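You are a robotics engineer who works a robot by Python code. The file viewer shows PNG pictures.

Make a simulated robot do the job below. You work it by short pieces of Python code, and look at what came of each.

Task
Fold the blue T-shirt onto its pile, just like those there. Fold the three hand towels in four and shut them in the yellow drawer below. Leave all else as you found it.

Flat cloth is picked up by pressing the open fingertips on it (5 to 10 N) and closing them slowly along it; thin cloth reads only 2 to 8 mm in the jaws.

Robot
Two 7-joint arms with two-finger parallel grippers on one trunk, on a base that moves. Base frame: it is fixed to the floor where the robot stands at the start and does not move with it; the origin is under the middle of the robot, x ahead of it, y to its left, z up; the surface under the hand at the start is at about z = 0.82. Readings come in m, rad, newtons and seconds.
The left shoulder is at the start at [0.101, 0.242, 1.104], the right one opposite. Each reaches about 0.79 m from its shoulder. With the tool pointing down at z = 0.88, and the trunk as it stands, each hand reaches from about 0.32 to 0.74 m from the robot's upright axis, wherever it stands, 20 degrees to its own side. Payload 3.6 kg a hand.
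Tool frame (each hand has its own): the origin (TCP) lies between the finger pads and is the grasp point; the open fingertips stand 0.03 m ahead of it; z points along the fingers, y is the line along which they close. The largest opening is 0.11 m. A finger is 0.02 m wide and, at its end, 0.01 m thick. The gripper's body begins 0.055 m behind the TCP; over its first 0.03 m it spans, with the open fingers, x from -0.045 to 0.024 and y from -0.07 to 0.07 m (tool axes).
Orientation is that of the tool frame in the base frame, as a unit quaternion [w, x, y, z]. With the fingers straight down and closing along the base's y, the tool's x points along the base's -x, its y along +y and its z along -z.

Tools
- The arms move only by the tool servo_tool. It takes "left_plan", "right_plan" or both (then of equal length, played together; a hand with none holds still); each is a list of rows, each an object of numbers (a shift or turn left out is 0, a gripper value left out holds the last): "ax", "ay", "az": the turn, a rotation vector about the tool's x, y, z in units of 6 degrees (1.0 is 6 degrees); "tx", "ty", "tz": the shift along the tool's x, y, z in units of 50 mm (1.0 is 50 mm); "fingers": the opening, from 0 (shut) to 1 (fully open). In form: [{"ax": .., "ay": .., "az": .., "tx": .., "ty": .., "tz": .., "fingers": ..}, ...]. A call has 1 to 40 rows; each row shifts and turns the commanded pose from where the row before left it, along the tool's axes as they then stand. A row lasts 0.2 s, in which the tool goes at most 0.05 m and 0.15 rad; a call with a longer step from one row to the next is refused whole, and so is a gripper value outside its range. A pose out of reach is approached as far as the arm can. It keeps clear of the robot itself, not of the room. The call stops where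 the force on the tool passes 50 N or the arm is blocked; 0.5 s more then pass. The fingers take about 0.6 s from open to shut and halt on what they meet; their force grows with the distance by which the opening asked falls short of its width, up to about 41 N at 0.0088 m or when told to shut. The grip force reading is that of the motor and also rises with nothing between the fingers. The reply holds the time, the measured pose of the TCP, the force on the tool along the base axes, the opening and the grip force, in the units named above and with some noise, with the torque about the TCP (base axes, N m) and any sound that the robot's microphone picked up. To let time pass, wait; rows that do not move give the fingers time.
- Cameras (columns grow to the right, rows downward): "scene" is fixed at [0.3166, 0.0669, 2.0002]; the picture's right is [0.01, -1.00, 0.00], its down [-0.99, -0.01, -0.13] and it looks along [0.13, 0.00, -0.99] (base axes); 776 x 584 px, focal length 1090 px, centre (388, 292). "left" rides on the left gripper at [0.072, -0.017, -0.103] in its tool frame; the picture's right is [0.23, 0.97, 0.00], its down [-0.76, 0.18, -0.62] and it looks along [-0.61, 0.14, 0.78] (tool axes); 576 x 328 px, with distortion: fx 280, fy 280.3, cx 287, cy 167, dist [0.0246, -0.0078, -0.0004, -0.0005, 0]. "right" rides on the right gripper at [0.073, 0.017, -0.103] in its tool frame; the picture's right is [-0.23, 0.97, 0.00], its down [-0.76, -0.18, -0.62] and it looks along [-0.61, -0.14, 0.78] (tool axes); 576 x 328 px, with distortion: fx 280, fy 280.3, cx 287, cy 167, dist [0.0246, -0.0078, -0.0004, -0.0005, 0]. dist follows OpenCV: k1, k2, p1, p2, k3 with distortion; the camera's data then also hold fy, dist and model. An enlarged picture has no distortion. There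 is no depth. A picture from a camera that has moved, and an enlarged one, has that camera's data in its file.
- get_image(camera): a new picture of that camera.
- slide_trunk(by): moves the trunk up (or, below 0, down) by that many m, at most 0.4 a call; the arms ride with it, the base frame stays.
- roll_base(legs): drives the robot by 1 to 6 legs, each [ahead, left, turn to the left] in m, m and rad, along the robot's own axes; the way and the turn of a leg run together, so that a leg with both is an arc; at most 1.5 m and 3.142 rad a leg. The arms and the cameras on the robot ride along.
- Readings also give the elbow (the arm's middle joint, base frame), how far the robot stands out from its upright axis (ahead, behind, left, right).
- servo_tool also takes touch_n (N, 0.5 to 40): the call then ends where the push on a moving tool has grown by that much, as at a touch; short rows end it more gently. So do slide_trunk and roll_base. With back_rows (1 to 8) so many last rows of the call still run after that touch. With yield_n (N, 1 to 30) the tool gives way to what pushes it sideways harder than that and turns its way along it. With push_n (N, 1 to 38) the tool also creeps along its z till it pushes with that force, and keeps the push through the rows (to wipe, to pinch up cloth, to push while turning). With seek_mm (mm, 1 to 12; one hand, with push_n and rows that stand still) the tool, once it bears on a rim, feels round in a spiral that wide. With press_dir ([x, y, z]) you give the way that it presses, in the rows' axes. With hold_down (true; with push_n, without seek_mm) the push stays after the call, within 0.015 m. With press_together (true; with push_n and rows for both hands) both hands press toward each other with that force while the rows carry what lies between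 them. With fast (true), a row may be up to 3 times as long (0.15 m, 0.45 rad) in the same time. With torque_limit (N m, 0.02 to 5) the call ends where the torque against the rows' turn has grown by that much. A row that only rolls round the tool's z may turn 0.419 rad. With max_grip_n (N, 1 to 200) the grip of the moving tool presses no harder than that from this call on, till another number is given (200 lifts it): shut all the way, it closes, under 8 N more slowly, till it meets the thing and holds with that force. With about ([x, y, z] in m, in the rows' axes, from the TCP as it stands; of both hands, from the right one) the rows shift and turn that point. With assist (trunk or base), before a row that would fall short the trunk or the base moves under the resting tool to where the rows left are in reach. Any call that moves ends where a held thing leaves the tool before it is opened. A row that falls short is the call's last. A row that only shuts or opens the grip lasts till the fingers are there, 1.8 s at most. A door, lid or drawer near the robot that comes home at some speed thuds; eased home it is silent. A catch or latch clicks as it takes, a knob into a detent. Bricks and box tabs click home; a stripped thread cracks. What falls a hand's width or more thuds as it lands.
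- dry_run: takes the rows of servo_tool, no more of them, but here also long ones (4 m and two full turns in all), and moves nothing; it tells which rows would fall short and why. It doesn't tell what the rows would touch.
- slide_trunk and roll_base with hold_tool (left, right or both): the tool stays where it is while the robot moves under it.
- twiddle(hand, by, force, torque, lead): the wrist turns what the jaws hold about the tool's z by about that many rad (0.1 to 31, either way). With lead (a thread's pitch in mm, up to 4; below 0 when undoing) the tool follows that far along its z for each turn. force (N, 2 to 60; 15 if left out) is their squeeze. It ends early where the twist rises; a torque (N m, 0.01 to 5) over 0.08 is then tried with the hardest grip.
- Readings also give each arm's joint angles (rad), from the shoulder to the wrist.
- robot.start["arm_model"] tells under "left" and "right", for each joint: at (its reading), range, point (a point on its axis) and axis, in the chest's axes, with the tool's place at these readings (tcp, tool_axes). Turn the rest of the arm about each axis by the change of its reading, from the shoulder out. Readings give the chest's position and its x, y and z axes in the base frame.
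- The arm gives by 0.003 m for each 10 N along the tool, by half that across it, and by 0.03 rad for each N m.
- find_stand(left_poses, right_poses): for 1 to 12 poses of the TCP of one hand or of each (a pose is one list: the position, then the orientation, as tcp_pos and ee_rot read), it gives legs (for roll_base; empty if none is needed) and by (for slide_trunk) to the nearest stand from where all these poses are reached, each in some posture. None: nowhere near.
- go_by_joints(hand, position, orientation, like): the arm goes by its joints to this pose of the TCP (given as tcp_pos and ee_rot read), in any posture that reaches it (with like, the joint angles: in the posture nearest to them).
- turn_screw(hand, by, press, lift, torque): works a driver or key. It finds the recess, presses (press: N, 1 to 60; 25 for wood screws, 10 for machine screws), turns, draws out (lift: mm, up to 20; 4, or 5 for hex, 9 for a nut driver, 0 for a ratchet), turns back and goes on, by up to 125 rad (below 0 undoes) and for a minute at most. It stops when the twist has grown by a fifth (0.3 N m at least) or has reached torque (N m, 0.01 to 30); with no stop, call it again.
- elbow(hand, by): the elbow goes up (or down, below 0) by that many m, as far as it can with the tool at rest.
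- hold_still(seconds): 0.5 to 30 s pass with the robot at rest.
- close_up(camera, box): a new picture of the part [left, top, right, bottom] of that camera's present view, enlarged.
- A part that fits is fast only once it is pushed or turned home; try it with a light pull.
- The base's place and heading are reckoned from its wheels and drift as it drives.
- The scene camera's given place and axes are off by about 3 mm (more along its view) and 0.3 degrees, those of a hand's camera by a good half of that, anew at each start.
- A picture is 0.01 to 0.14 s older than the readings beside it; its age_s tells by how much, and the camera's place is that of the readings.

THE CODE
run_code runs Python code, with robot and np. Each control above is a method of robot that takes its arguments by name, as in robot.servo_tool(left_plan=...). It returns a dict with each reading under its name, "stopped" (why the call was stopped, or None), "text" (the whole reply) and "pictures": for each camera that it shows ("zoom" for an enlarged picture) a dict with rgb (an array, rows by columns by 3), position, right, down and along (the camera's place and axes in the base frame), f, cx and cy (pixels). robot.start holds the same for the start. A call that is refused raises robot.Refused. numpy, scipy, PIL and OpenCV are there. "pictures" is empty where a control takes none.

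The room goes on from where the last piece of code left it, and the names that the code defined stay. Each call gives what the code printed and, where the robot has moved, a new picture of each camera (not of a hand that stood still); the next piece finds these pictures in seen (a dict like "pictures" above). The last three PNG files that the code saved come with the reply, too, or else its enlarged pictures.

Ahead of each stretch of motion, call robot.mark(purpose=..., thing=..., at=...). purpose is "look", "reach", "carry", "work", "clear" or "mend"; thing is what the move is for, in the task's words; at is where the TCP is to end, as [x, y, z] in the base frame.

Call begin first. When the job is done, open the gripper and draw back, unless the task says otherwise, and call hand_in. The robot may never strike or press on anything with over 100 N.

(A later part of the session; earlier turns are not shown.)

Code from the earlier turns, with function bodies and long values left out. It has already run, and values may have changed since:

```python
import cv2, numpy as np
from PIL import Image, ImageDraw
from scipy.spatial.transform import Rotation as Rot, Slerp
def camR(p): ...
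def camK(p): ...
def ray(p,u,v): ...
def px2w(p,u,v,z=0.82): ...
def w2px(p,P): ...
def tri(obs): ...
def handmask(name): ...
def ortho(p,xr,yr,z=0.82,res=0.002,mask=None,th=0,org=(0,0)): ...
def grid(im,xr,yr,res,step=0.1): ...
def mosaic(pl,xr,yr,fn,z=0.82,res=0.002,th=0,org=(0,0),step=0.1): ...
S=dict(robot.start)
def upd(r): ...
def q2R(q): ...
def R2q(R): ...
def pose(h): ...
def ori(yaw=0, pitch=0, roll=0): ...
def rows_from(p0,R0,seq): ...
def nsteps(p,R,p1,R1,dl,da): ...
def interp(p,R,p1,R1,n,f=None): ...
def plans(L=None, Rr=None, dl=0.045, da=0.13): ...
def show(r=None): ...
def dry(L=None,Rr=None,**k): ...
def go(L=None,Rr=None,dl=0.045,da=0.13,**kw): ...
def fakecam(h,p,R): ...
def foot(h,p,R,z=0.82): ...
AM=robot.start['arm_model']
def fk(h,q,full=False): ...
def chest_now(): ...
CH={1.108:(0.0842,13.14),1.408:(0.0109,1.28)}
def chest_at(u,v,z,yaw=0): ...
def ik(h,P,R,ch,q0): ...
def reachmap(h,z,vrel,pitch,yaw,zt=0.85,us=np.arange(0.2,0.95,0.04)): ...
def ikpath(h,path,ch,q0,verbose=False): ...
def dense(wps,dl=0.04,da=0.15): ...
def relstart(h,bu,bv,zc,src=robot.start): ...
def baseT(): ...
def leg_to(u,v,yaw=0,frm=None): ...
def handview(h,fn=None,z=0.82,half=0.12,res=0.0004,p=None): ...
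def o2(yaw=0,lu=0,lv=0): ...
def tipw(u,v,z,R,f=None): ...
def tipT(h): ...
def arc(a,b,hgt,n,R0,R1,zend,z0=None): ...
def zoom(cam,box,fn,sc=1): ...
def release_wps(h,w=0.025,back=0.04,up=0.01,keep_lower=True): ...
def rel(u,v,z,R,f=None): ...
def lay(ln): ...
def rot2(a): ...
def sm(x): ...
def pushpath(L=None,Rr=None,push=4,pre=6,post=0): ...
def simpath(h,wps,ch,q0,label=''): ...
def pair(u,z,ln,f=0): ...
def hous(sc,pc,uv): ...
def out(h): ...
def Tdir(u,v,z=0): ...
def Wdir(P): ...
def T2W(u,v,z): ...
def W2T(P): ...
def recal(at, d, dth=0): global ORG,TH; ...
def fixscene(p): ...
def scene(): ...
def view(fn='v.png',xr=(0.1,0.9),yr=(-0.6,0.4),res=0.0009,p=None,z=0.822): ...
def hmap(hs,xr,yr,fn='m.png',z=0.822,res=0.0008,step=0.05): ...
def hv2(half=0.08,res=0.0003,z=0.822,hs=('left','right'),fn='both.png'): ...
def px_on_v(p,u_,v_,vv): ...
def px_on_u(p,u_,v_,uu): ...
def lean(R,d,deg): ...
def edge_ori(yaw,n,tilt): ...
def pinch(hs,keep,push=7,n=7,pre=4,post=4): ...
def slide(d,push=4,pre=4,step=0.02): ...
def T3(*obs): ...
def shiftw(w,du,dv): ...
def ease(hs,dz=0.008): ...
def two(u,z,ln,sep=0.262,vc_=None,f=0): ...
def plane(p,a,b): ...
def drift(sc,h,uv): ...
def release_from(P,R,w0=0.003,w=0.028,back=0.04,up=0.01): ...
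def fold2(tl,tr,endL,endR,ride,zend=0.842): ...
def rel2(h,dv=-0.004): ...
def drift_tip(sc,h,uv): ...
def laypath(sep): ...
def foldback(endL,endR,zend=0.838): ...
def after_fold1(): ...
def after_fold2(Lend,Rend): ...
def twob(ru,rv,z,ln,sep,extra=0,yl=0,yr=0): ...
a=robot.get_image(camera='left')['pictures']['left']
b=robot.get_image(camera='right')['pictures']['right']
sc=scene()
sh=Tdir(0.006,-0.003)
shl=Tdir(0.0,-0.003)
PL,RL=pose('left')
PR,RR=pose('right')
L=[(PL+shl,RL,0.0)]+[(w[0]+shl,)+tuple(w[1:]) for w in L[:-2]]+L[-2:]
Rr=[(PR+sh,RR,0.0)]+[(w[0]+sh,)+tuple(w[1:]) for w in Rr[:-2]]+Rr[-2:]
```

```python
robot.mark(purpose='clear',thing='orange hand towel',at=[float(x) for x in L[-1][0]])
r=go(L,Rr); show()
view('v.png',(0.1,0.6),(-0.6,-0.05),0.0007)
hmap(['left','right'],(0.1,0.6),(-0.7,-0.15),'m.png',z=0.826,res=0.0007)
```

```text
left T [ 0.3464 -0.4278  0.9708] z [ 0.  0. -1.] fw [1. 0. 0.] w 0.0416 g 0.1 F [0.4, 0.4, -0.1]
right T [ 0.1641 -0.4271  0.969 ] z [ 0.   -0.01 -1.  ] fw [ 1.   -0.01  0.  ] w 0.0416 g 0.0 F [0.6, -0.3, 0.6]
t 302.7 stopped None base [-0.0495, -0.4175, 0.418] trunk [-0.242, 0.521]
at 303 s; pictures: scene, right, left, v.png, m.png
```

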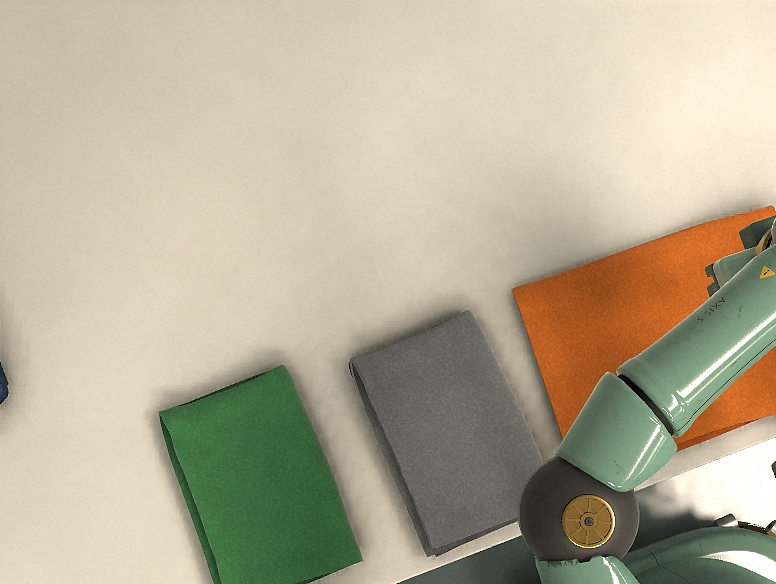

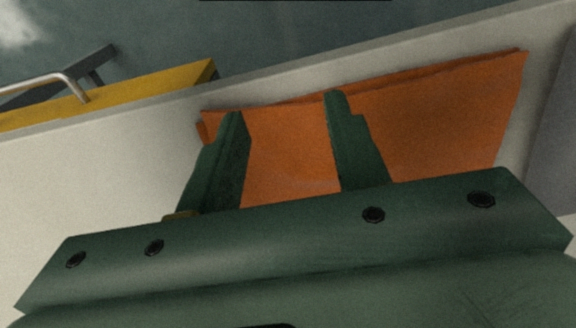

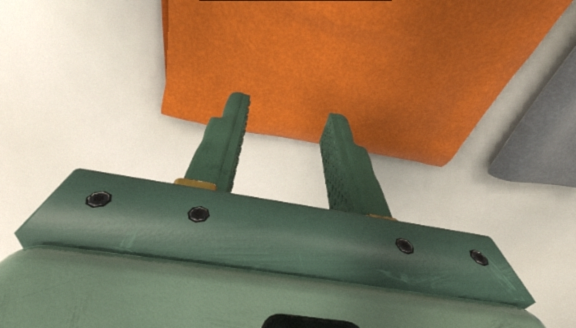

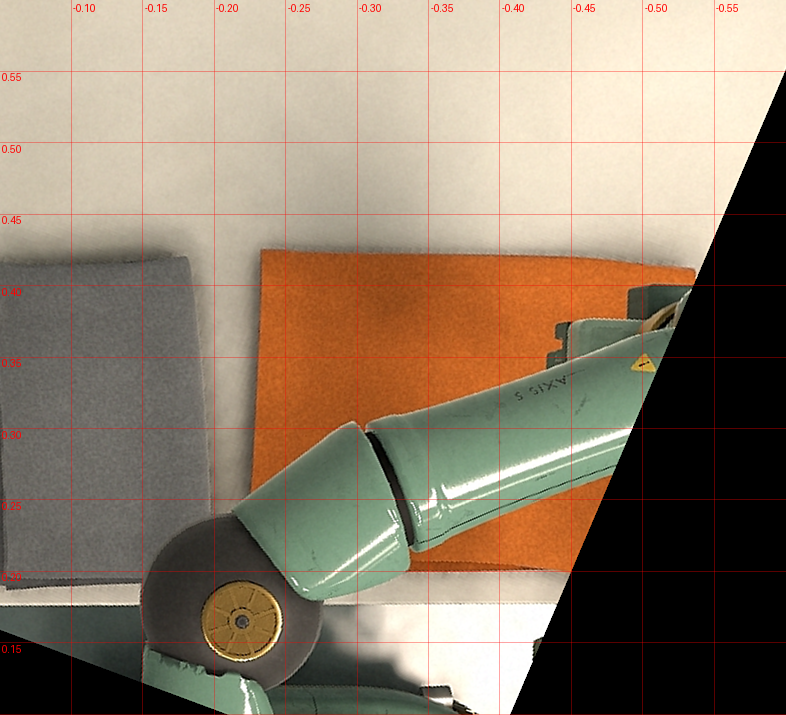

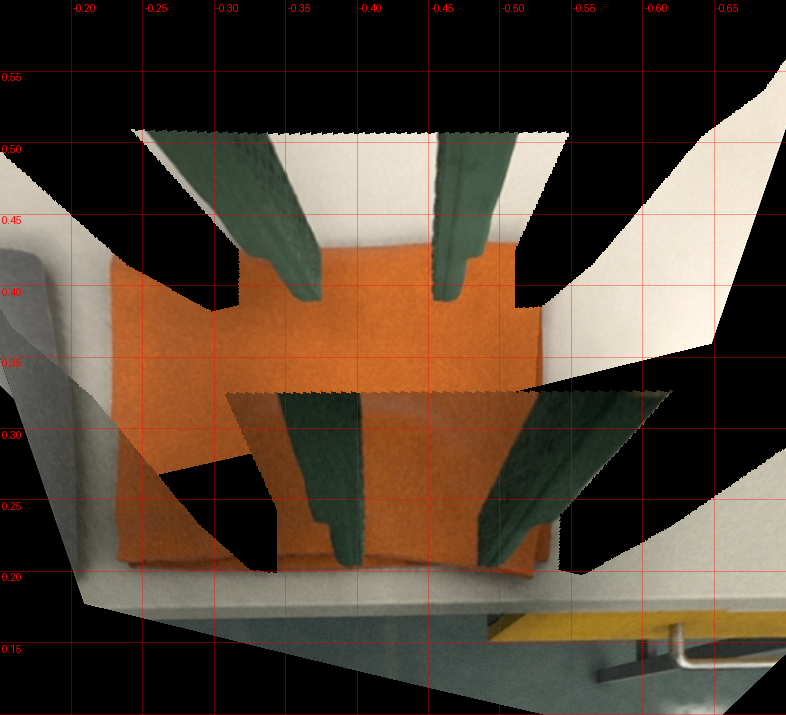

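```python
robot.mark(purpose='reach',thing='orange hand towel',at=[float(x) for x in T2W(0.398,-0.517,0.862)])
b=baseT(); print(b)
r=upd(robot.roll_base(legs=[leg_to(-0.13,-0.487,b[2])])); show()
print(baseT(),tipT('left'),tipT('right'))
hmap(['left','right'],(0.1,0.6),(-0.75,-0.2),'m.png',z=0.826,res=0.0007)
view('v.png',(0.1,0.6),(-0.6,-0.05),0.0007)
```

```text
[-0.1876 -0.397   0.7496]
left T [ 0.4047 -0.5173  0.9701] z [ 0. -0. -1.] fw [ 1. -0.  0.] w 0.0416 g 0.0 F [0.4, 0.3, 0.0]
right T [ 0.2221 -0.5169  0.9686] z [ 0.   -0.01 -1.  ] fw [ 1. -0.  0.] w 0.0416 g 0.0 F [0.7, -0.3, 0.2]
t 304.4 stopped None base [0.0358, -0.4785, 0.416] trunk [-0.243, 0.52]
[-0.1332 -0.4867  0.635 ] [ 0.4047 -0.5173  0.9401] [ 0.2223 -0.5172  0.9386]
at 304 s; pictures: scene, right, left, m.png, v.png
```

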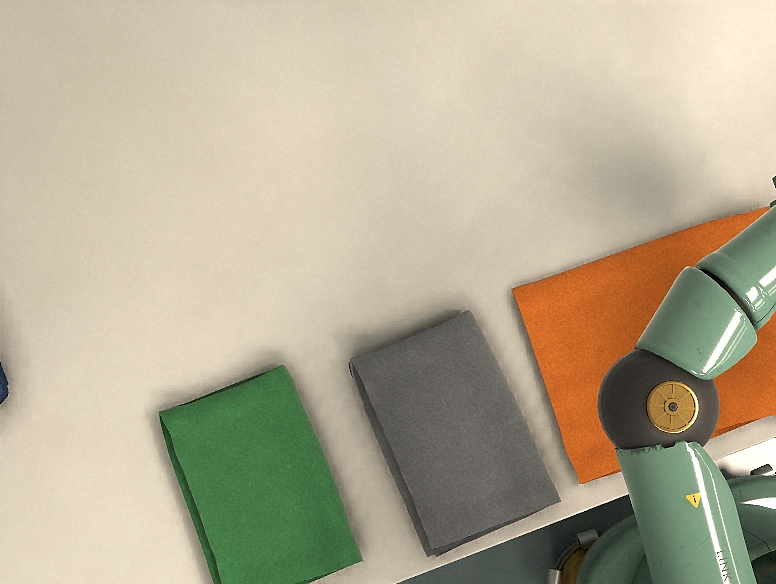

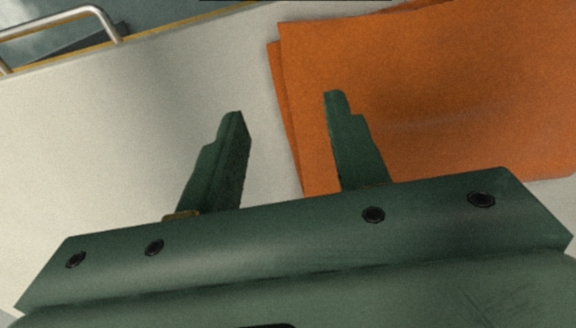

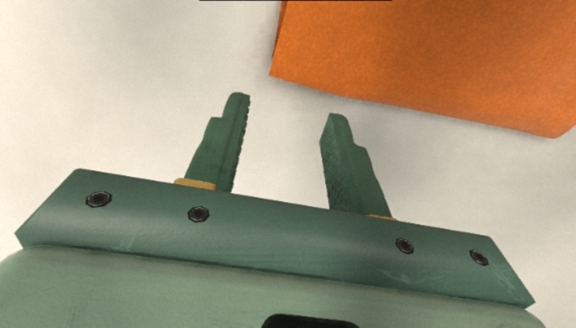

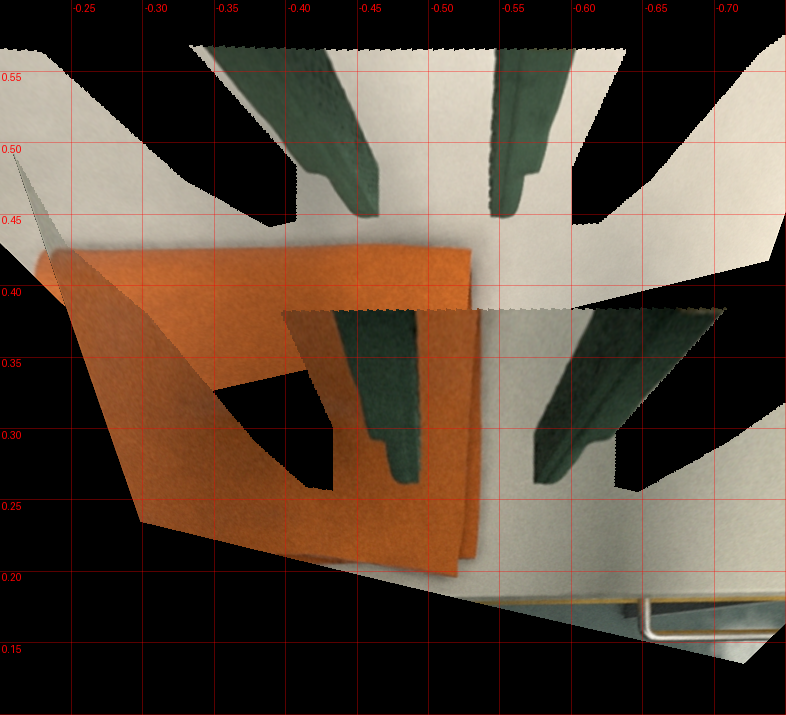

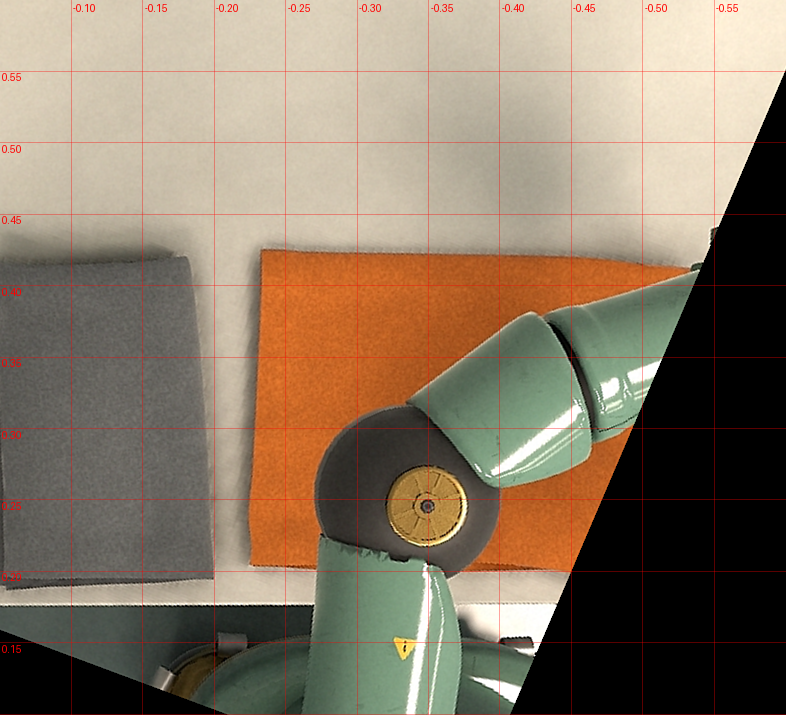

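```python
Rg=o2(0,0,6)
L=[tipw(0.404,-0.518,0.845,Rg,0.042/0.11)]; Rr=[tipw(0.226,-0.513,0.845,Rg,0.042/0.11)]
d=dry(L,Rr)
if 'every row' in d['text']:
    r=go(L,Rr); show(); print(tipT('left'),tipT('right')); hv2(0.06,0.00025,0.825)
```

```text
3 rows: every row is in reach
left T [ 0.4042 -0.5216  0.8753] z [ 0.    0.1  -0.99] fw [1. 0. 0.] w 0.0416 g 0.1 F [0.4, 0.4, -0.2]
right T [ 0.2255 -0.5167  0.8752] z [-0.    0.1  -0.99] fw [ 1.  0. -0.] w 0.0416 g 0.0 F [0.3, 0.2, 0.4]
t 306.2 stopped None base [0.0355, -0.4783, 0.416] trunk [-0.243, 0.52]
[ 0.4043 -0.5185  0.8455] [ 0.2254 -0.5137  0.8454]
at 306 s; pictures: scene, right, left, both.png
```

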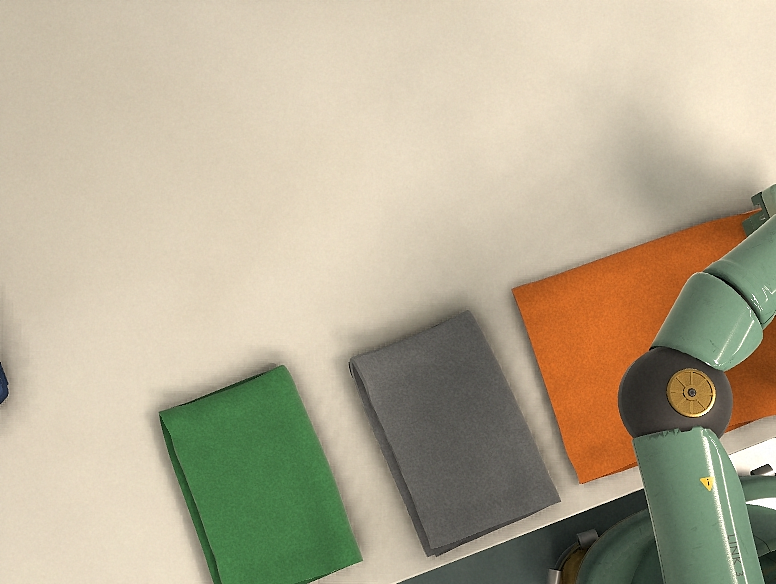

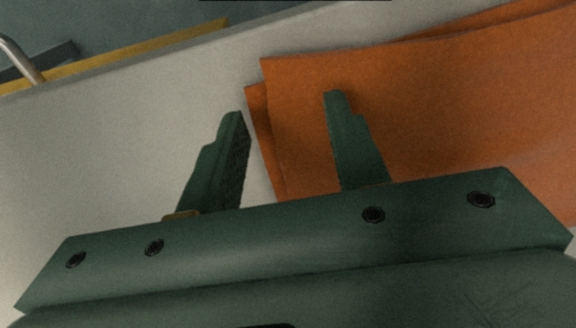

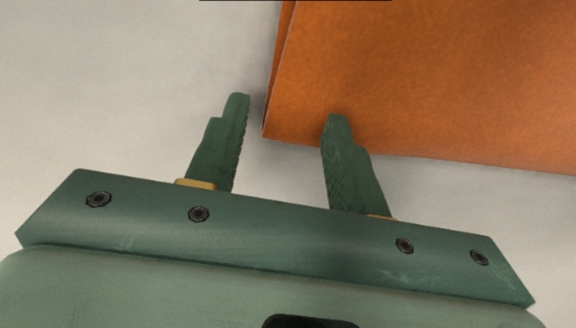

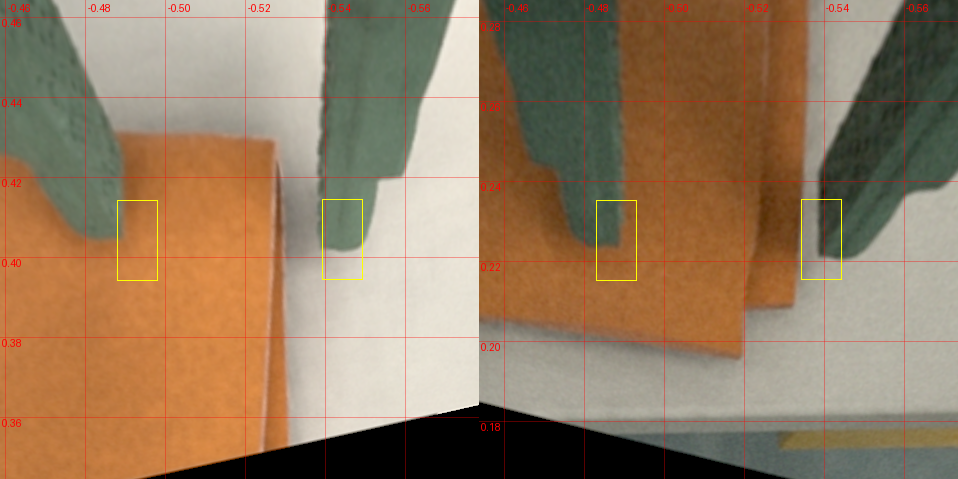

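```python
L=[tipw(0.406,-0.517,0.832,Rg,0.042/0.11)]; Rr=[tipw(0.226,-0.5135,0.832,Rg,0.042/0.11)]
r=go(L,Rr)
r=pinch(['left','right'],{'left':(0,1),'right':(0,1)},n=8); show()
tl,tr=tipT('left'),tipT('right'); print(tl,tr)
r=ease(['left','right']); show()
```

```text
left T [ 0.4052 -0.5029  0.8574] z [-0.    0.11 -0.99] fw [ 1.  0. -0.] w 0.0074 g 11.0 F [-0.4, -1.4, 7.6]
right T [ 0.2259 -0.4981  0.8555] z [ 0.01  0.1  -0.99] fw [1.   0.   0.01] w 0.0085 g 17.7 F [0.5, 0.4, 6.6]
t 310.5 stopped None base [0.0355, -0.4783, 0.416] trunk [-0.243, 0.52]
[ 0.4052 -0.4997  0.8276] [ 0.2261 -0.495   0.8257]
left T [ 0.4059 -0.5015  0.8619] z [-0.    0.11 -0.99] fw [ 1.  0. -0.] w 0.0074 g 10.7 F [-0.7, -0.2, 0.0]
right T [ 0.2261 -0.4981  0.8618] z [ 0.    0.1  -0.99] fw [1. 0. 0.] w 0.0074 g 12.4 F [1.0, 0.8, 1.8]
t 311.5 stopped None base [0.0355, -0.4783, 0.416] trunk [-0.243, 0.52]
at 311 s; pictures: scene, right, left
```

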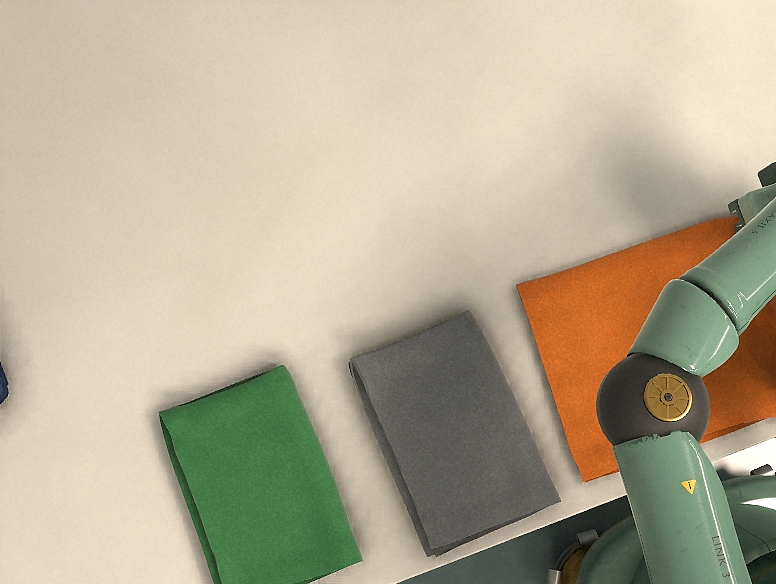

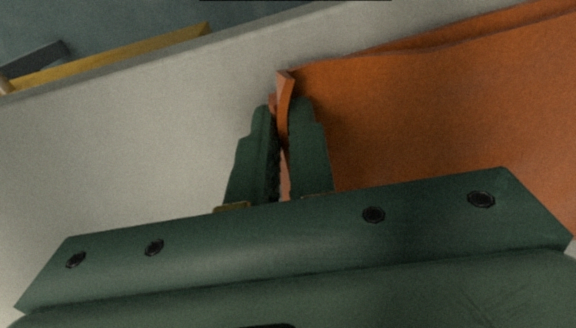

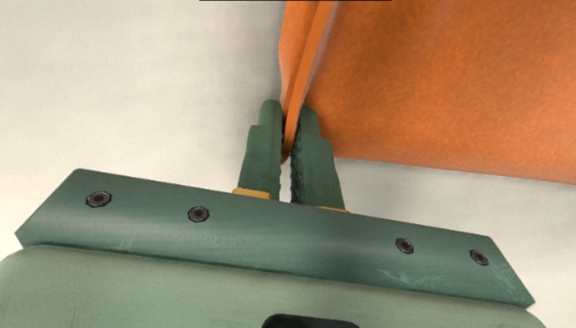

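```python
sc=view('v.png',(0.15,0.5),(-0.5,-0.15),0.0005)
print(W2T(px2w(sc,516.5,284,0.828)),W2T(px2w(sc,584,481,0.826)))
print(W2T(px2w(fixscene(sc),516.5,284,0.828)))
hmap(['left','right'],(0.1,0.6),(-0.6,-0.1),'m.png',z=0.826,res=0.0007)
```

```text
[ 0.4278 -0.239   0.828 ] [ 0.206  -0.2296  0.826 ]
[ 0.4278 -0.239   0.828 ]
at 311 s; pictures: v.png, m.png
```

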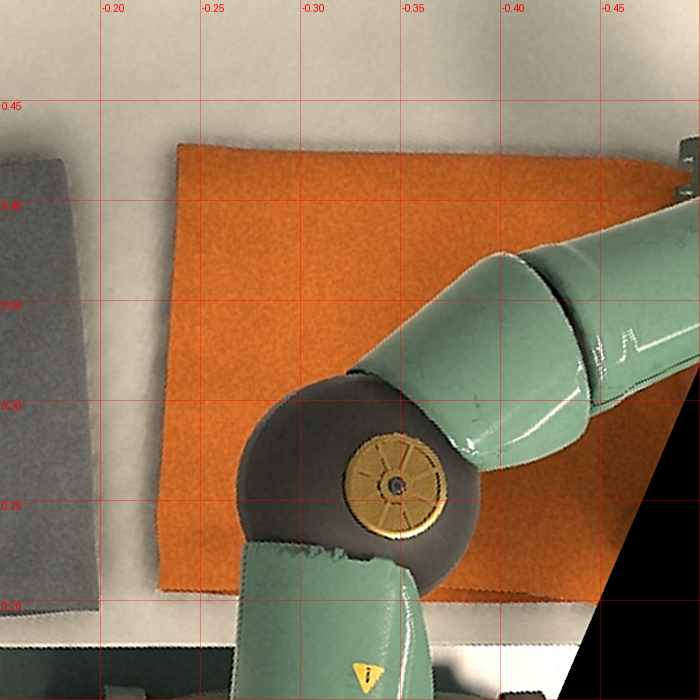

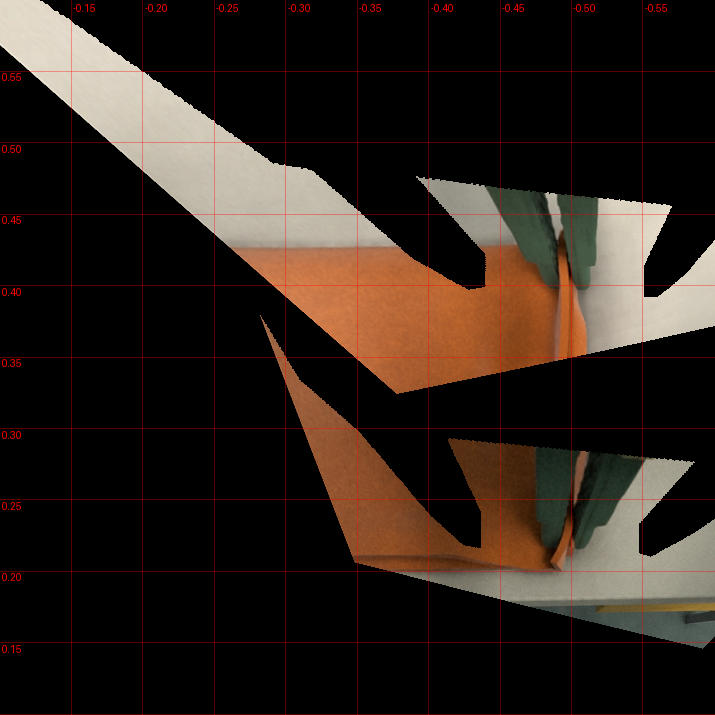

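```python
endL=(0.408,-0.267); endR=(0.229,-0.258)
robot.mark(purpose='work',thing='orange hand towel',at=[float(x) for x in T2W(endL[0],endL[1],0.87)])
fold2(tl,tr,endL,endR,0.165,zend=0.844)
view('v.png',(0.15,0.5),(-0.5,-0.15),0.0005)
hv2(0.08,0.0003,0.825)
```

```text
left T [ 0.4061 -0.295   0.9145] z [-0.   -0.21 -0.98] fw [ 1. -0.  0.] w 0.0071 g 10.6 F [-0.2, 0.0, -0.1]
right T [ 0.2274 -0.2913  0.9133] z [-0.01 -0.21 -0.98] fw [ 1.   -0.   -0.01] w 0.0071 g 11.9 F [0.9, 0.2, 0.5]
t 314.8 stopped None base [-0.0291, -0.328, 0.414] trunk [-0.242, 0.521]
6 rows: every row is in reach
lean -38
left T [ 0.4079 -0.25    0.8685] z [ 0.   -0.62 -0.79] fw [1. 0. 0.] w 0.0071 g 10.4 F [0.0, 0.0, 0.2]
right T [ 0.229  -0.2423  0.8683] z [ 0.   -0.61 -0.79] fw [1. 0. 0.] w 0.0071 g 11.3 F [0.8, 0.2, 1.0]
t 317.1 stopped None base [-0.0289, -0.3285, 0.414] trunk [-0.242, 0.521]
[ 0.408  -0.2685  0.8449] [ 0.229  -0.2607  0.8446]
at 317 s; pictures: scene, right, left, v.png, both.png
```

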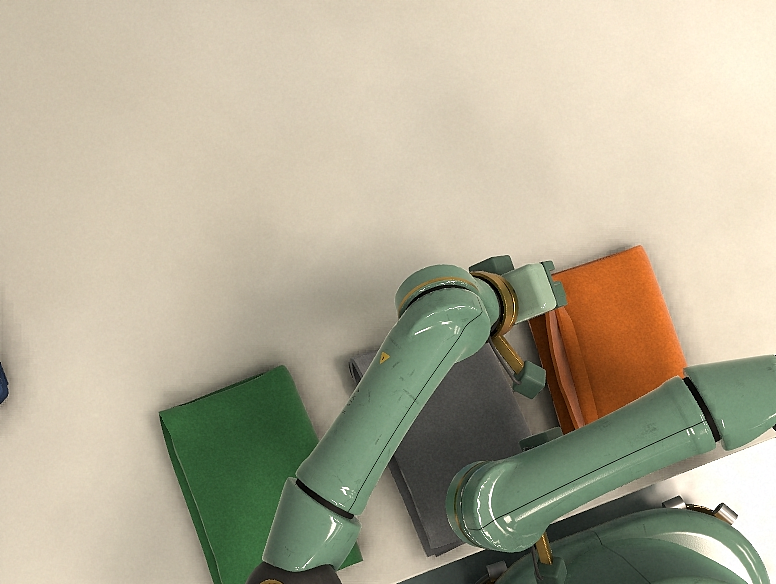

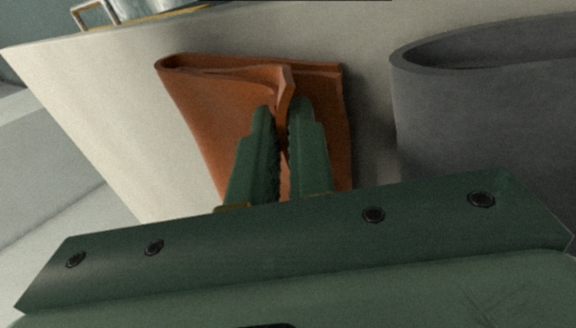

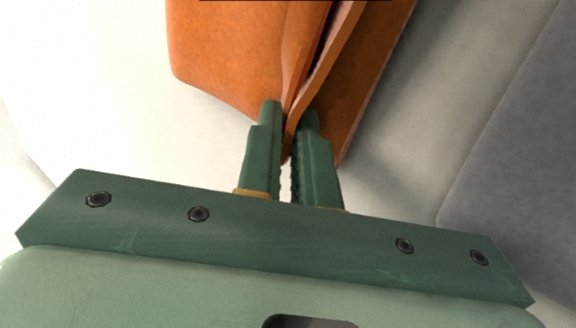

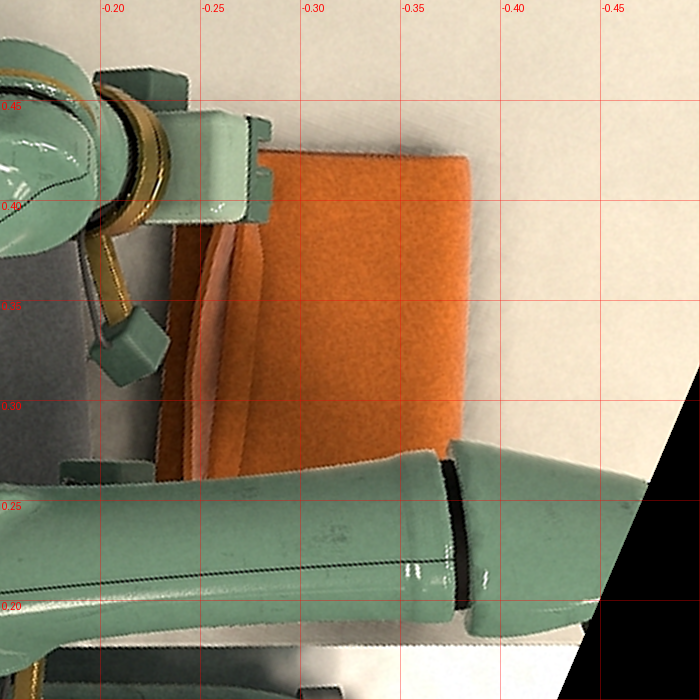

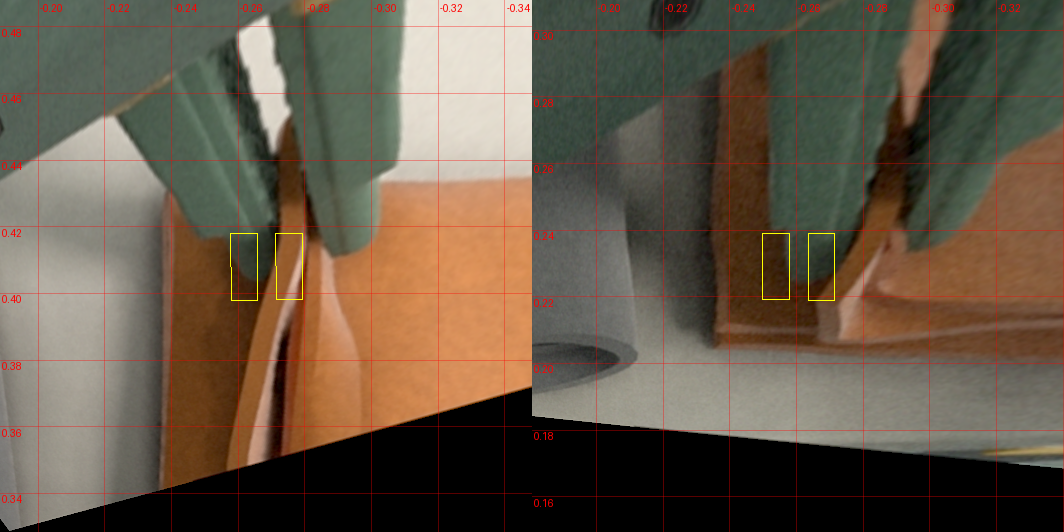

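```python
cA=fakecam('right',T2W(0.1641,-0.4271,0.969),o2(0.3,0,-0.5))
cB=fakecam('right',T2W(0.2221,-0.5169,0.9686),o2(0,0,-0.5))
cC=robot.get_image(camera='right')['pictures']['right']
print('left post',T3((cA,86,100),(cB,118,42),(cC,114,24)))
print('left bend',T3((cA,68,77),(cB,99,10),(cC,111,3)))
print('right post',T3((cB,8,72),(cC,87,30)))
Z=zoom('right',(0,0,230,130),'z.png',1.5)
print(CH); print(AM['right']['range'])
print(S['left_joint angles'],S['right_joint angles'],S['stands out'])
```

```text
left post (array([ 0.195, -0.715,  0.72 ]), array([0.0018, 0.0013, 0.0005]))
left bend (array([ 0.166, -0.728,  0.702]), array([0.0008, 0.0036, 0.0032]))
right post (array([ 0.2  , -0.884,  0.709]), array([0.0019, 0.0019]))
{1.108: (0.0842, 13.14), 1.408: (0.0109, 1.28), 1.283: (0.024, 4.29), 1.093: (0.085, 14.13), 1.212: (0.0445, 7.2), 1.128: (0.078, 11.8)}
[[-1.15192, 2.96706], [-0.40143, 2.56563], [-2.56563, 2.56563], [0.03491, 2.51327], [-2.86234, 2.86234], [-2.86234, 2.86234], [-3.00197, 3.00197]]
[1.293, 0.599, -1.206, 1.59, 1.991, -1.344, 1.196] [1.595, -0.412, -1.763, 1.236, 2.827, -2.866, 3.0] [0.59, 0.31, 0.47, 0.31]
at 317 s; pictures: z.png
```

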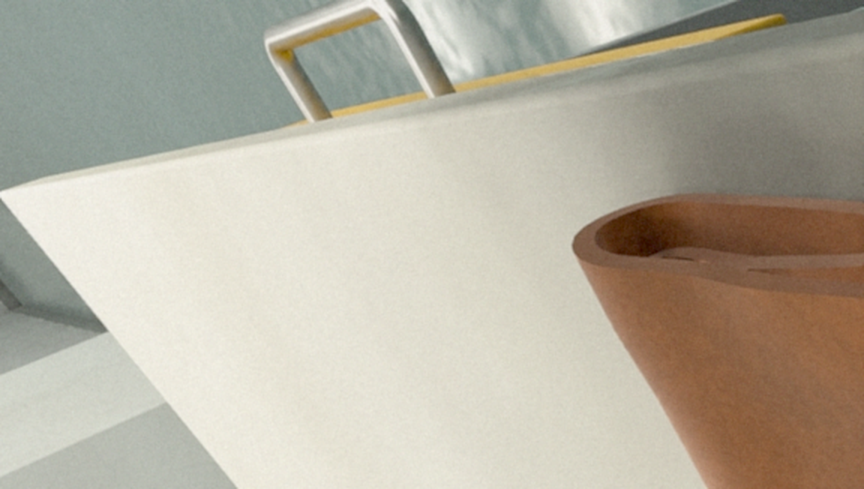

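```python
qR=S['right_joint angles']; qL=S['left_joint angles']
b=baseT(); ch=chest_now()
c=tipT('right'); a=tipT('left')
pre=[pose('right'),tipw(c[0],c[1]+0.014,0.895,o2(0,0,-20)),(T2W(c[0]+0.01,c[1]-0.08,0.99),o2(0,0,-5)),(T2W(b[0]+0.43,b[1]-0.2,1.0),o2(45,20)),(T2W(b[0]+0.48,b[1]-0.27,0.98),o2(90,45))]
q1=simpath('right',pre,ch,qR,'pre')
for bu,bv,cz,ln in[(-0.45,-0.55,1.128,60),(-0.45,-0.45,1.128,60),(-0.45,-0.50,1.093,60),(-0.45,-0.45,1.128,75),(-0.40,-0.40,1.128,60),(-0.5,-0.55,1.128,55)]:
    ch2=chest_at(bu,bv,cz)
    w=[(T2W(bu+0.48,bv-0.27,0.98),o2(90,45)),(T2W(0.05,-0.797,0.78),o2(90,ln)),(T2W(0.145,-0.797,0.72),o2(90,ln))]
    q2=simpath('right',w,ch2,q1,f'{bu,bv,cz,ln} app')
    q3=simpath('right',[w[-1],(T2W(-0.10,-0.797,0.72),o2(90,ln))],ch2,q2,'   pull .25')
    q4=simpath('right',[(T2W(-0.10,-0.797,0.72),o2(90,ln)),(T2W(-0.22,-0.797,0.72),o2(90,ln))],ch2,q3,'   pull .37')
```

```text
pre right maxerr 0.0084 last 0.0006 q [ 0.57  0.46 -0.07  2.48  1.47 -2.59 -0.08] margin [1.35 0.03 0.82 0.03 0.09 0.03 0.03]
(-0.45, -0.55, 1.128, 60) app right maxerr 0.0 last 0.0 q [ 0.34  0.41 -0.43  1.63  0.02 -0.78 -0.65] margin [1.21 0.81 2.13 0.03 1.4  0.27 2.35]
   pull .25 right maxerr 0.0 last 0.0 q [-0.51  0.41 -0.24  2.21 -0.47 -0.64 -0.49] margin [0.64 0.81 2.13 0.3  2.4  2.05 2.35]
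   pull .37 right maxerr 0.0 last 0.0 q [-0.95  0.09 -0.03  2.26 -0.97 -0.11 -0.5 ] margin [0.2  0.49 2.33 0.25 1.9  2.23 2.5 ]
(-0.45, -0.45, 1.128, 60) app right maxerr 0.0001 last 0.0 q [ 0.27  0.43 -0.13  1.57  0.39 -0.62 -1.17] margin [1.08 0.83 2.43 0.03 1.4  0.27 1.83]
   pull .25 right maxerr 0.0 last 0.0 q [-0.6   0.38  0.15  2.15  0.22 -0.37 -1.2 ] margin [0.56 0.78 2.42 0.37 2.47 2.23 1.81]
   pull .37 right maxerr 0.0 last 0.0 q [-0.98  0.29  0.21  2.19  0.09  0.01 -1.32] margin [0.17 0.69 2.35 0.32 2.64 2.49 1.68]
(-0.45, -0.5, 1.093, 60) app right maxerr 0.0069 last 0.0 q [ 0.32  0.48 -0.28  1.75  0.24 -0.82 -0.83] margin [1.17 0.88 2.28 0.03 1.12 0.25 2.18]
   pull .25 right maxerr 0.0 last 0.0 q [-0.59  0.43 -0.    2.33 -0.13 -0.57 -0.77] margin [0.56 0.83 2.28 0.18 2.62 2.03 2.18]
   pull .37 right maxerr 0.0 last 0.0 q [-1.02  0.19  0.13  2.37 -0.4  -0.09 -0.9 ] margin [0.13 0.59 2.44 0.14 2.46 2.29 2.1 ]
(-0.45, -0.45, 1.128, 75) app right maxerr 0.0001 last 0.0 q [ 0.22  0.37 -0.1   1.46  0.05 -0.17 -1.16] margin [1.01 0.77 2.47 0.03 1.4  0.27 1.84]
   pull .25 right maxerr 0.0 last 0.0 q [-0.58  0.27  0.16  1.99 -0.06  0.1  -1.25] margin [0.57 0.67 2.41 0.52 2.8  2.69 1.75]
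   pull .37 right maxerr 0.0 last 0.0 q [-0.91  0.18  0.22  2.   -0.15  0.46 -1.37] margin [0.25 0.58 2.34 0.5  2.71 2.4  1.63]
(-0.4, -0.4, 1.128, 60) app right maxerr 0.002 last 0.0 q [ 0.09  0.42  0.09  1.67  0.66 -0.62 -1.5 ] margin [0.89 0.82 2.28 0.03 1.4  0.27 1.5 ]
   pull .25 right maxerr 0.0 last 0.0 q [-0.78  0.43  0.29  2.11  0.66 -0.16 -1.64] margin [0.37 0.82 2.27 0.41 2.19 2.24 1.37]
   pull .37 right maxerr 0.0002 last 0.0002 q [-1.12  0.36  0.32  2.08  0.03  0.27 -1.27] margin [0.03 0.76 2.25 0.4  2.21 2.59 1.31]
(-0.5, -0.55, 1.128, 55) app right maxerr 0.0 last 0.0 q [ 0.53  0.37 -0.47  1.43  0.2  -0.83 -0.75] margin [1.41 0.77 2.09 0.03 1.4  0.27 2.25]
   pull .25 right maxerr 0.0 last 0.0 q [-0.29  0.48 -0.3   2.18 -0.13 -0.88 -0.56] margin [0.87 0.77 2.09 0.33 2.66 1.92 2.25]
   pull .37 right maxerr 0.0 last 0.0 q [-0.74  0.4  -0.21  2.31 -0.55 -0.6  -0.47] margin [0.41 0.8  2.26 0.2  2.31 1.99 2.44]
at 317 s; pictures: none, as the robot has not moved
```

```python
a,c=tipT('left'),tipT('right')
L=rel2('left',-0.002)+[(T2W(a[0]-0.005,a[1]+0.07,0.96),o2(0,0,-20),0.45),(T2W(0.385,-0.19,0.985),o2(-15,2,-10),0.45),(T2W(0.35,-0.20,0.99),o2(-35,4,-4),0.45)]
Rr=rel2('right',-0.002)[:3]+[tipw(c[0],c[1]+0.004,0.868,o2(0,0,-30)),tipw(c[0],c[1]+0.014,0.895,o2(0,0,-20)),(T2W(c[0]+0.01,c[1]-0.08,0.99),o2(0,0,-5),0.4),(T2W(0.31,-0.50,1.0),o2(30,8),0.4),(T2W(0.39,-0.61,0.98),o2(70,25),0.36)]
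d=dry(L,Rr)
if 'every row' in d['text']:
    robot.mark(purpose='clear',thing='orange hand towel',at=[float(x) for x in L[-1][0]])
    r=go(L,Rr); show(); print(S['left_joint angles'],S['right_joint angles'])
    view('v.png',(0.15,0.5),(-0.45,0.2),0.0006)
```

```text
21 rows: every row is in reach
left T [ 0.3501 -0.1984  0.9895] z [ 0.07 -0.07 -1.  ] fw [ 0.82 -0.57  0.1 ] w 0.0492 g 0.1 F [0.5, 0.2, -0.2]
right T [ 0.3895 -0.6063  0.9805] z [ 0.42 -0.   -0.91] fw [0.31 0.94 0.14] w 0.0391 g 0.1 F [0.1, 0.3, 0.7]
t 322.5 stopped None base [-0.029, -0.3284, 0.414] trunk [-0.242, 0.521]
[1.782, 0.621, -1.407, 1.909, 2.253, -2.011, 1.332] [1.07, 0.874, -0.576, 2.103, 1.878, -2.353, 0.463]
at 323 s; pictures: scene, right, left, v.png
```

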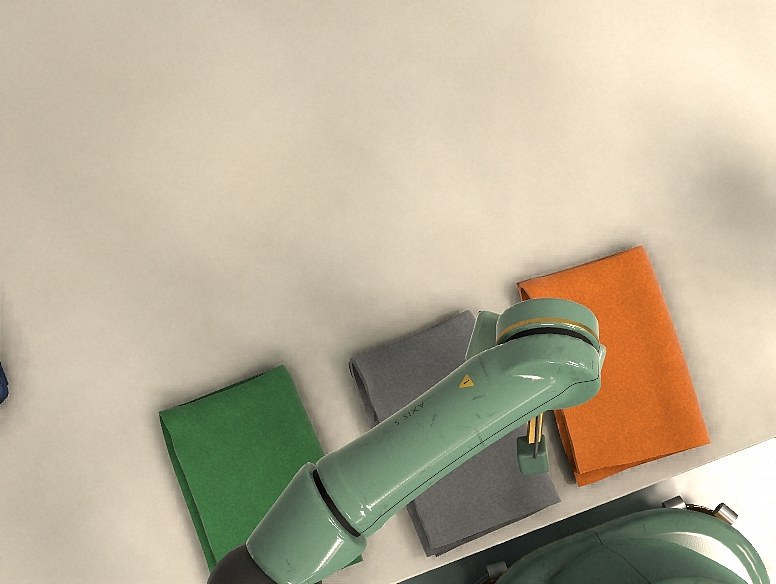

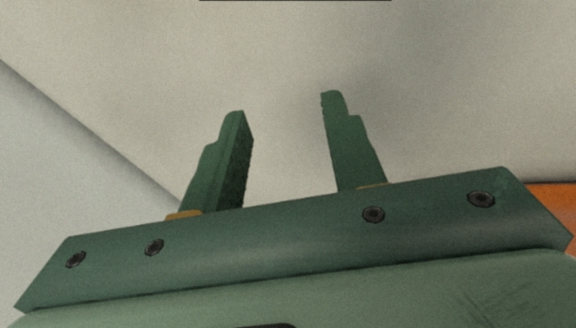

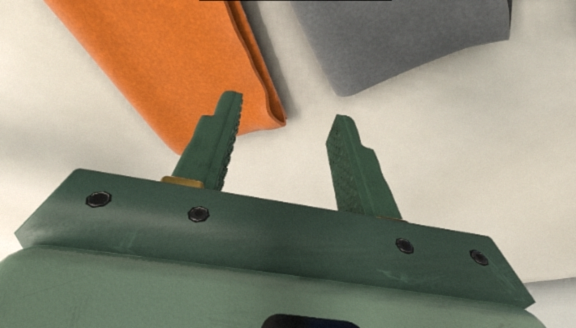

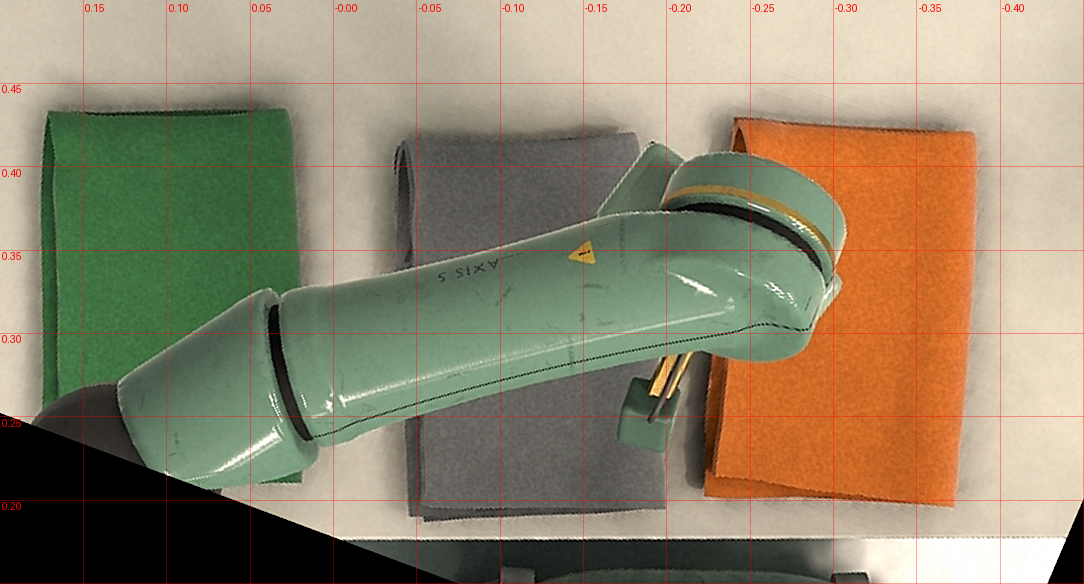

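```python
print(drift(scene(),'left',(534,457)))
Rp=Rot.from_euler('z',np.radians(-2))*o2(-90,13.5)
L=[(T2W(0.27,-0.26,0.965),o2(-68,9),0.046/0.11),tipw(0.222,-0.297,0.885,Rp,0.046/0.11),tipw(0.2185,-0.299,0.852,Rp,0.046/0.11)]
d=dry(L)
if 'every row' in d['text']:
    robot.mark(purpose='reach',thing='orange hand towel',at=[float(x) for x in tipw(0.2185,-0.299,0.83,Rp)[0]])
    r=go(L); show(); print(tipT('left')); hv2(0.09,0.0003,0.825,hs=('left',))
    Z=zoom('left',(150,0,450,200),'z.png',1.2)
```

```text
left at [ 0.267 -0.16 ] scene-odo [-0.0026  0.003 ]
(array([ 0.2671, -0.1603]), array([-0.0026,  0.003 ]))
10 rows: every row is in reach
left T [ 0.2102 -0.2985  0.88  ] z [ 0.23 -0.01 -0.97] fw [-0.04 -1.   -0.  ] w 0.0462 g 0.1 F [0.3, 0.4, 0.1]
right T [ 0.3894 -0.6064  0.9804] z [ 0.42 -0.   -0.91] fw [0.31 0.94 0.14] w 0.0391 g 0.1 F [0.5, 0.3, 0.7]
t 325.0 stopped None base [-0.029, -0.3284, 0.414] trunk [-0.242, 0.521]
[ 0.2172 -0.2987  0.8508]
at 325 s; pictures: scene, left, both.png, z.png
```

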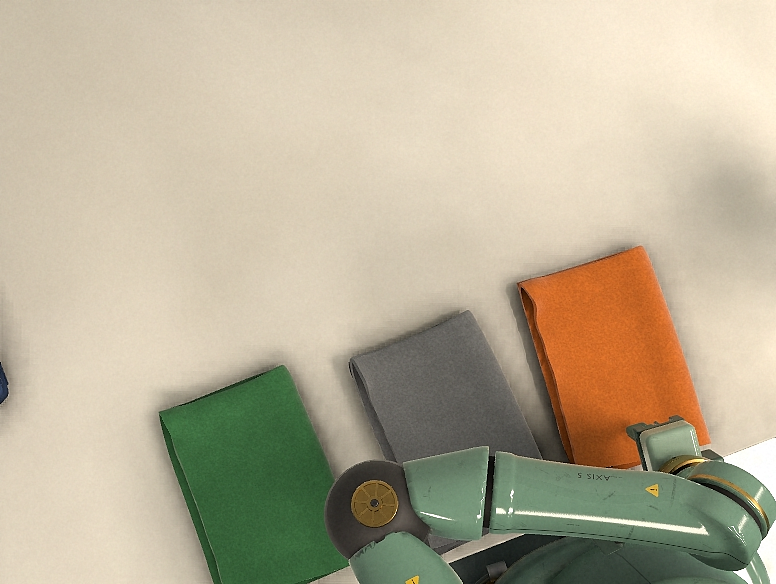

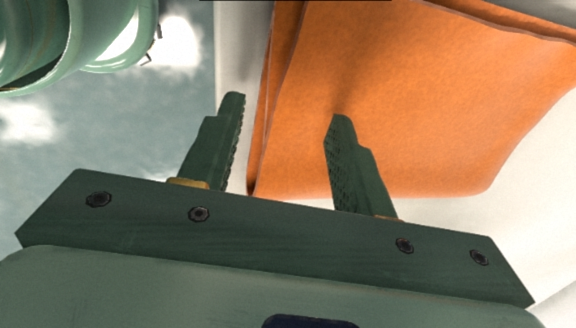

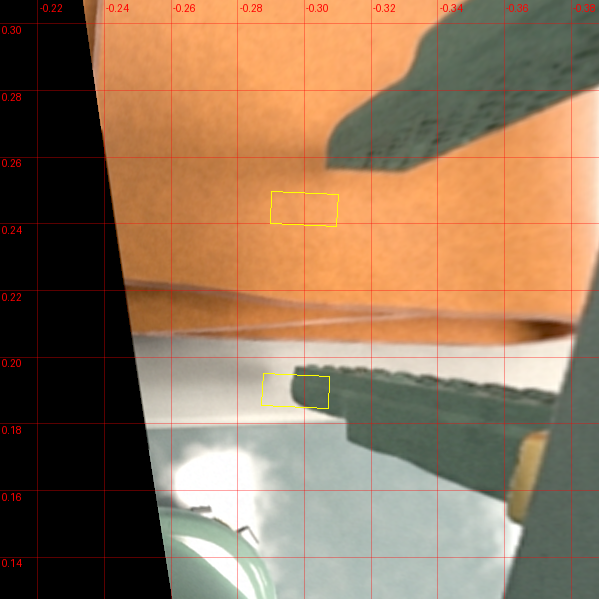

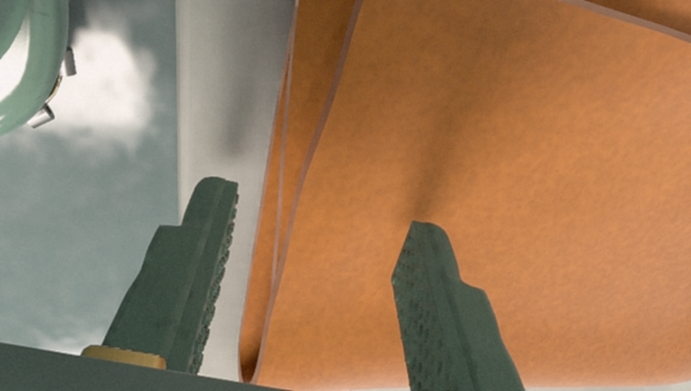

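```python
r=go([tipw(0.225,-0.299,0.834,Rp,0.046/0.11)])
r=pinch(['left'],{'left':(1,0)},push=7,n=9); show(); print(tipT('left'))
r=ease(['left']); show()
Z=zoom('left',(150,0,450,220),'z.png',1.2)
```

```text
left T [ 0.2389 -0.2993  0.8645] z [ 0.23 -0.01 -0.97] fw [-0.03 -1.    0.  ] w 0.0092 g 41.2 F [-0.3, -1.4, 7.5]
right T [ 0.389  -0.6065  0.9806] z [ 0.42 -0.   -0.91] fw [0.31 0.94 0.14] w 0.0391 g 0.2 F [0.1, 0.1, 1.2]
t 329.2 stopped None base [-0.0289, -0.3284, 0.414] trunk [-0.242, 0.521]
[ 0.2458 -0.2997  0.8353]
left T [ 0.2391 -0.2983  0.8695] z [ 0.23 -0.01 -0.97] fw [-0.03 -1.    0.  ] w 0.009 g 40.7 F [0.8, 0.3, 0.1]
right T [ 0.3895 -0.6064  0.9805] z [ 0.42 -0.   -0.91] fw [0.31 0.94 0.14] w 0.0391 g 0.1 F [0.2, 0.3, 1.2]
t 330.3 stopped None base [-0.0289, -0.3284, 0.414] trunk [-0.243, 0.521]
at 330 s; pictures: scene, left, z.png
```

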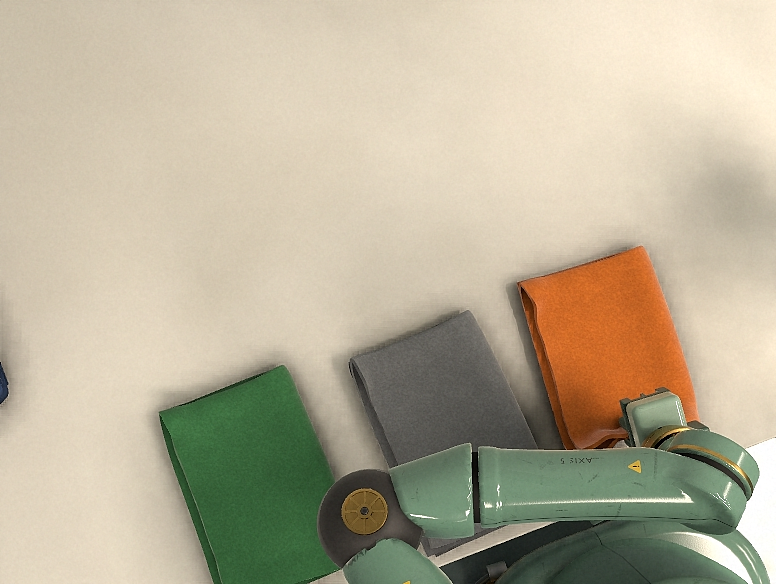

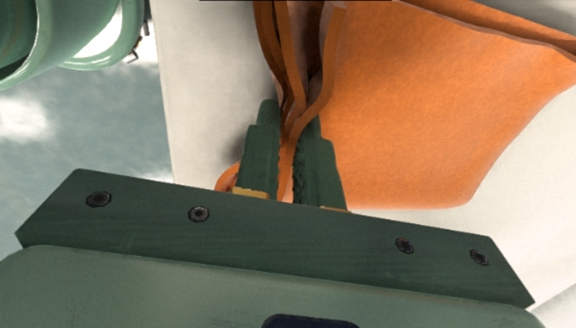

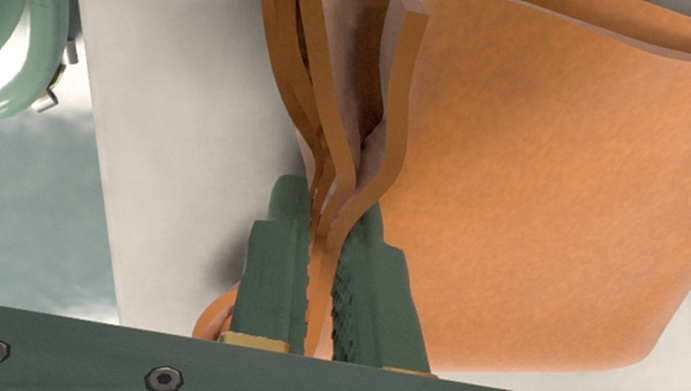

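```python
L=[tipw(0.252,-0.299,0.875,o2(-90,15),0),tipw(0.28,-0.30,0.94,o2(-90,17),0),tipw(0.32,-0.30,1.0,o2(-90,15),0),tipw(0.355,-0.30,1.055,o2(-90,12),0)]
d=dry(L,dl=0.035)
if 'every row' in d['text']:
    robot.mark(purpose='carry',thing='orange hand towel',at=[float(x) for x in L[-1][0]])
    r=go(L,dl=0.035); show()
```

```text
9 rows: every row is in reach
left T [ 0.3475 -0.2995  1.0848] z [ 0.22  0.   -0.98] fw [-0. -1. -0.] w 0.0087 g 40.3 F [0.6, 0.6, -1.0]
right T [ 0.3896 -0.6063  0.9803] z [ 0.42 -0.   -0.91] fw [0.31 0.94 0.14] w 0.0391 g 0.0 F [0.4, 0.3, 0.7]
t 332.5 stopped None base [-0.029, -0.3285, 0.414] trunk [-0.243, 0.521]
at 333 s; pictures: scene, left
```

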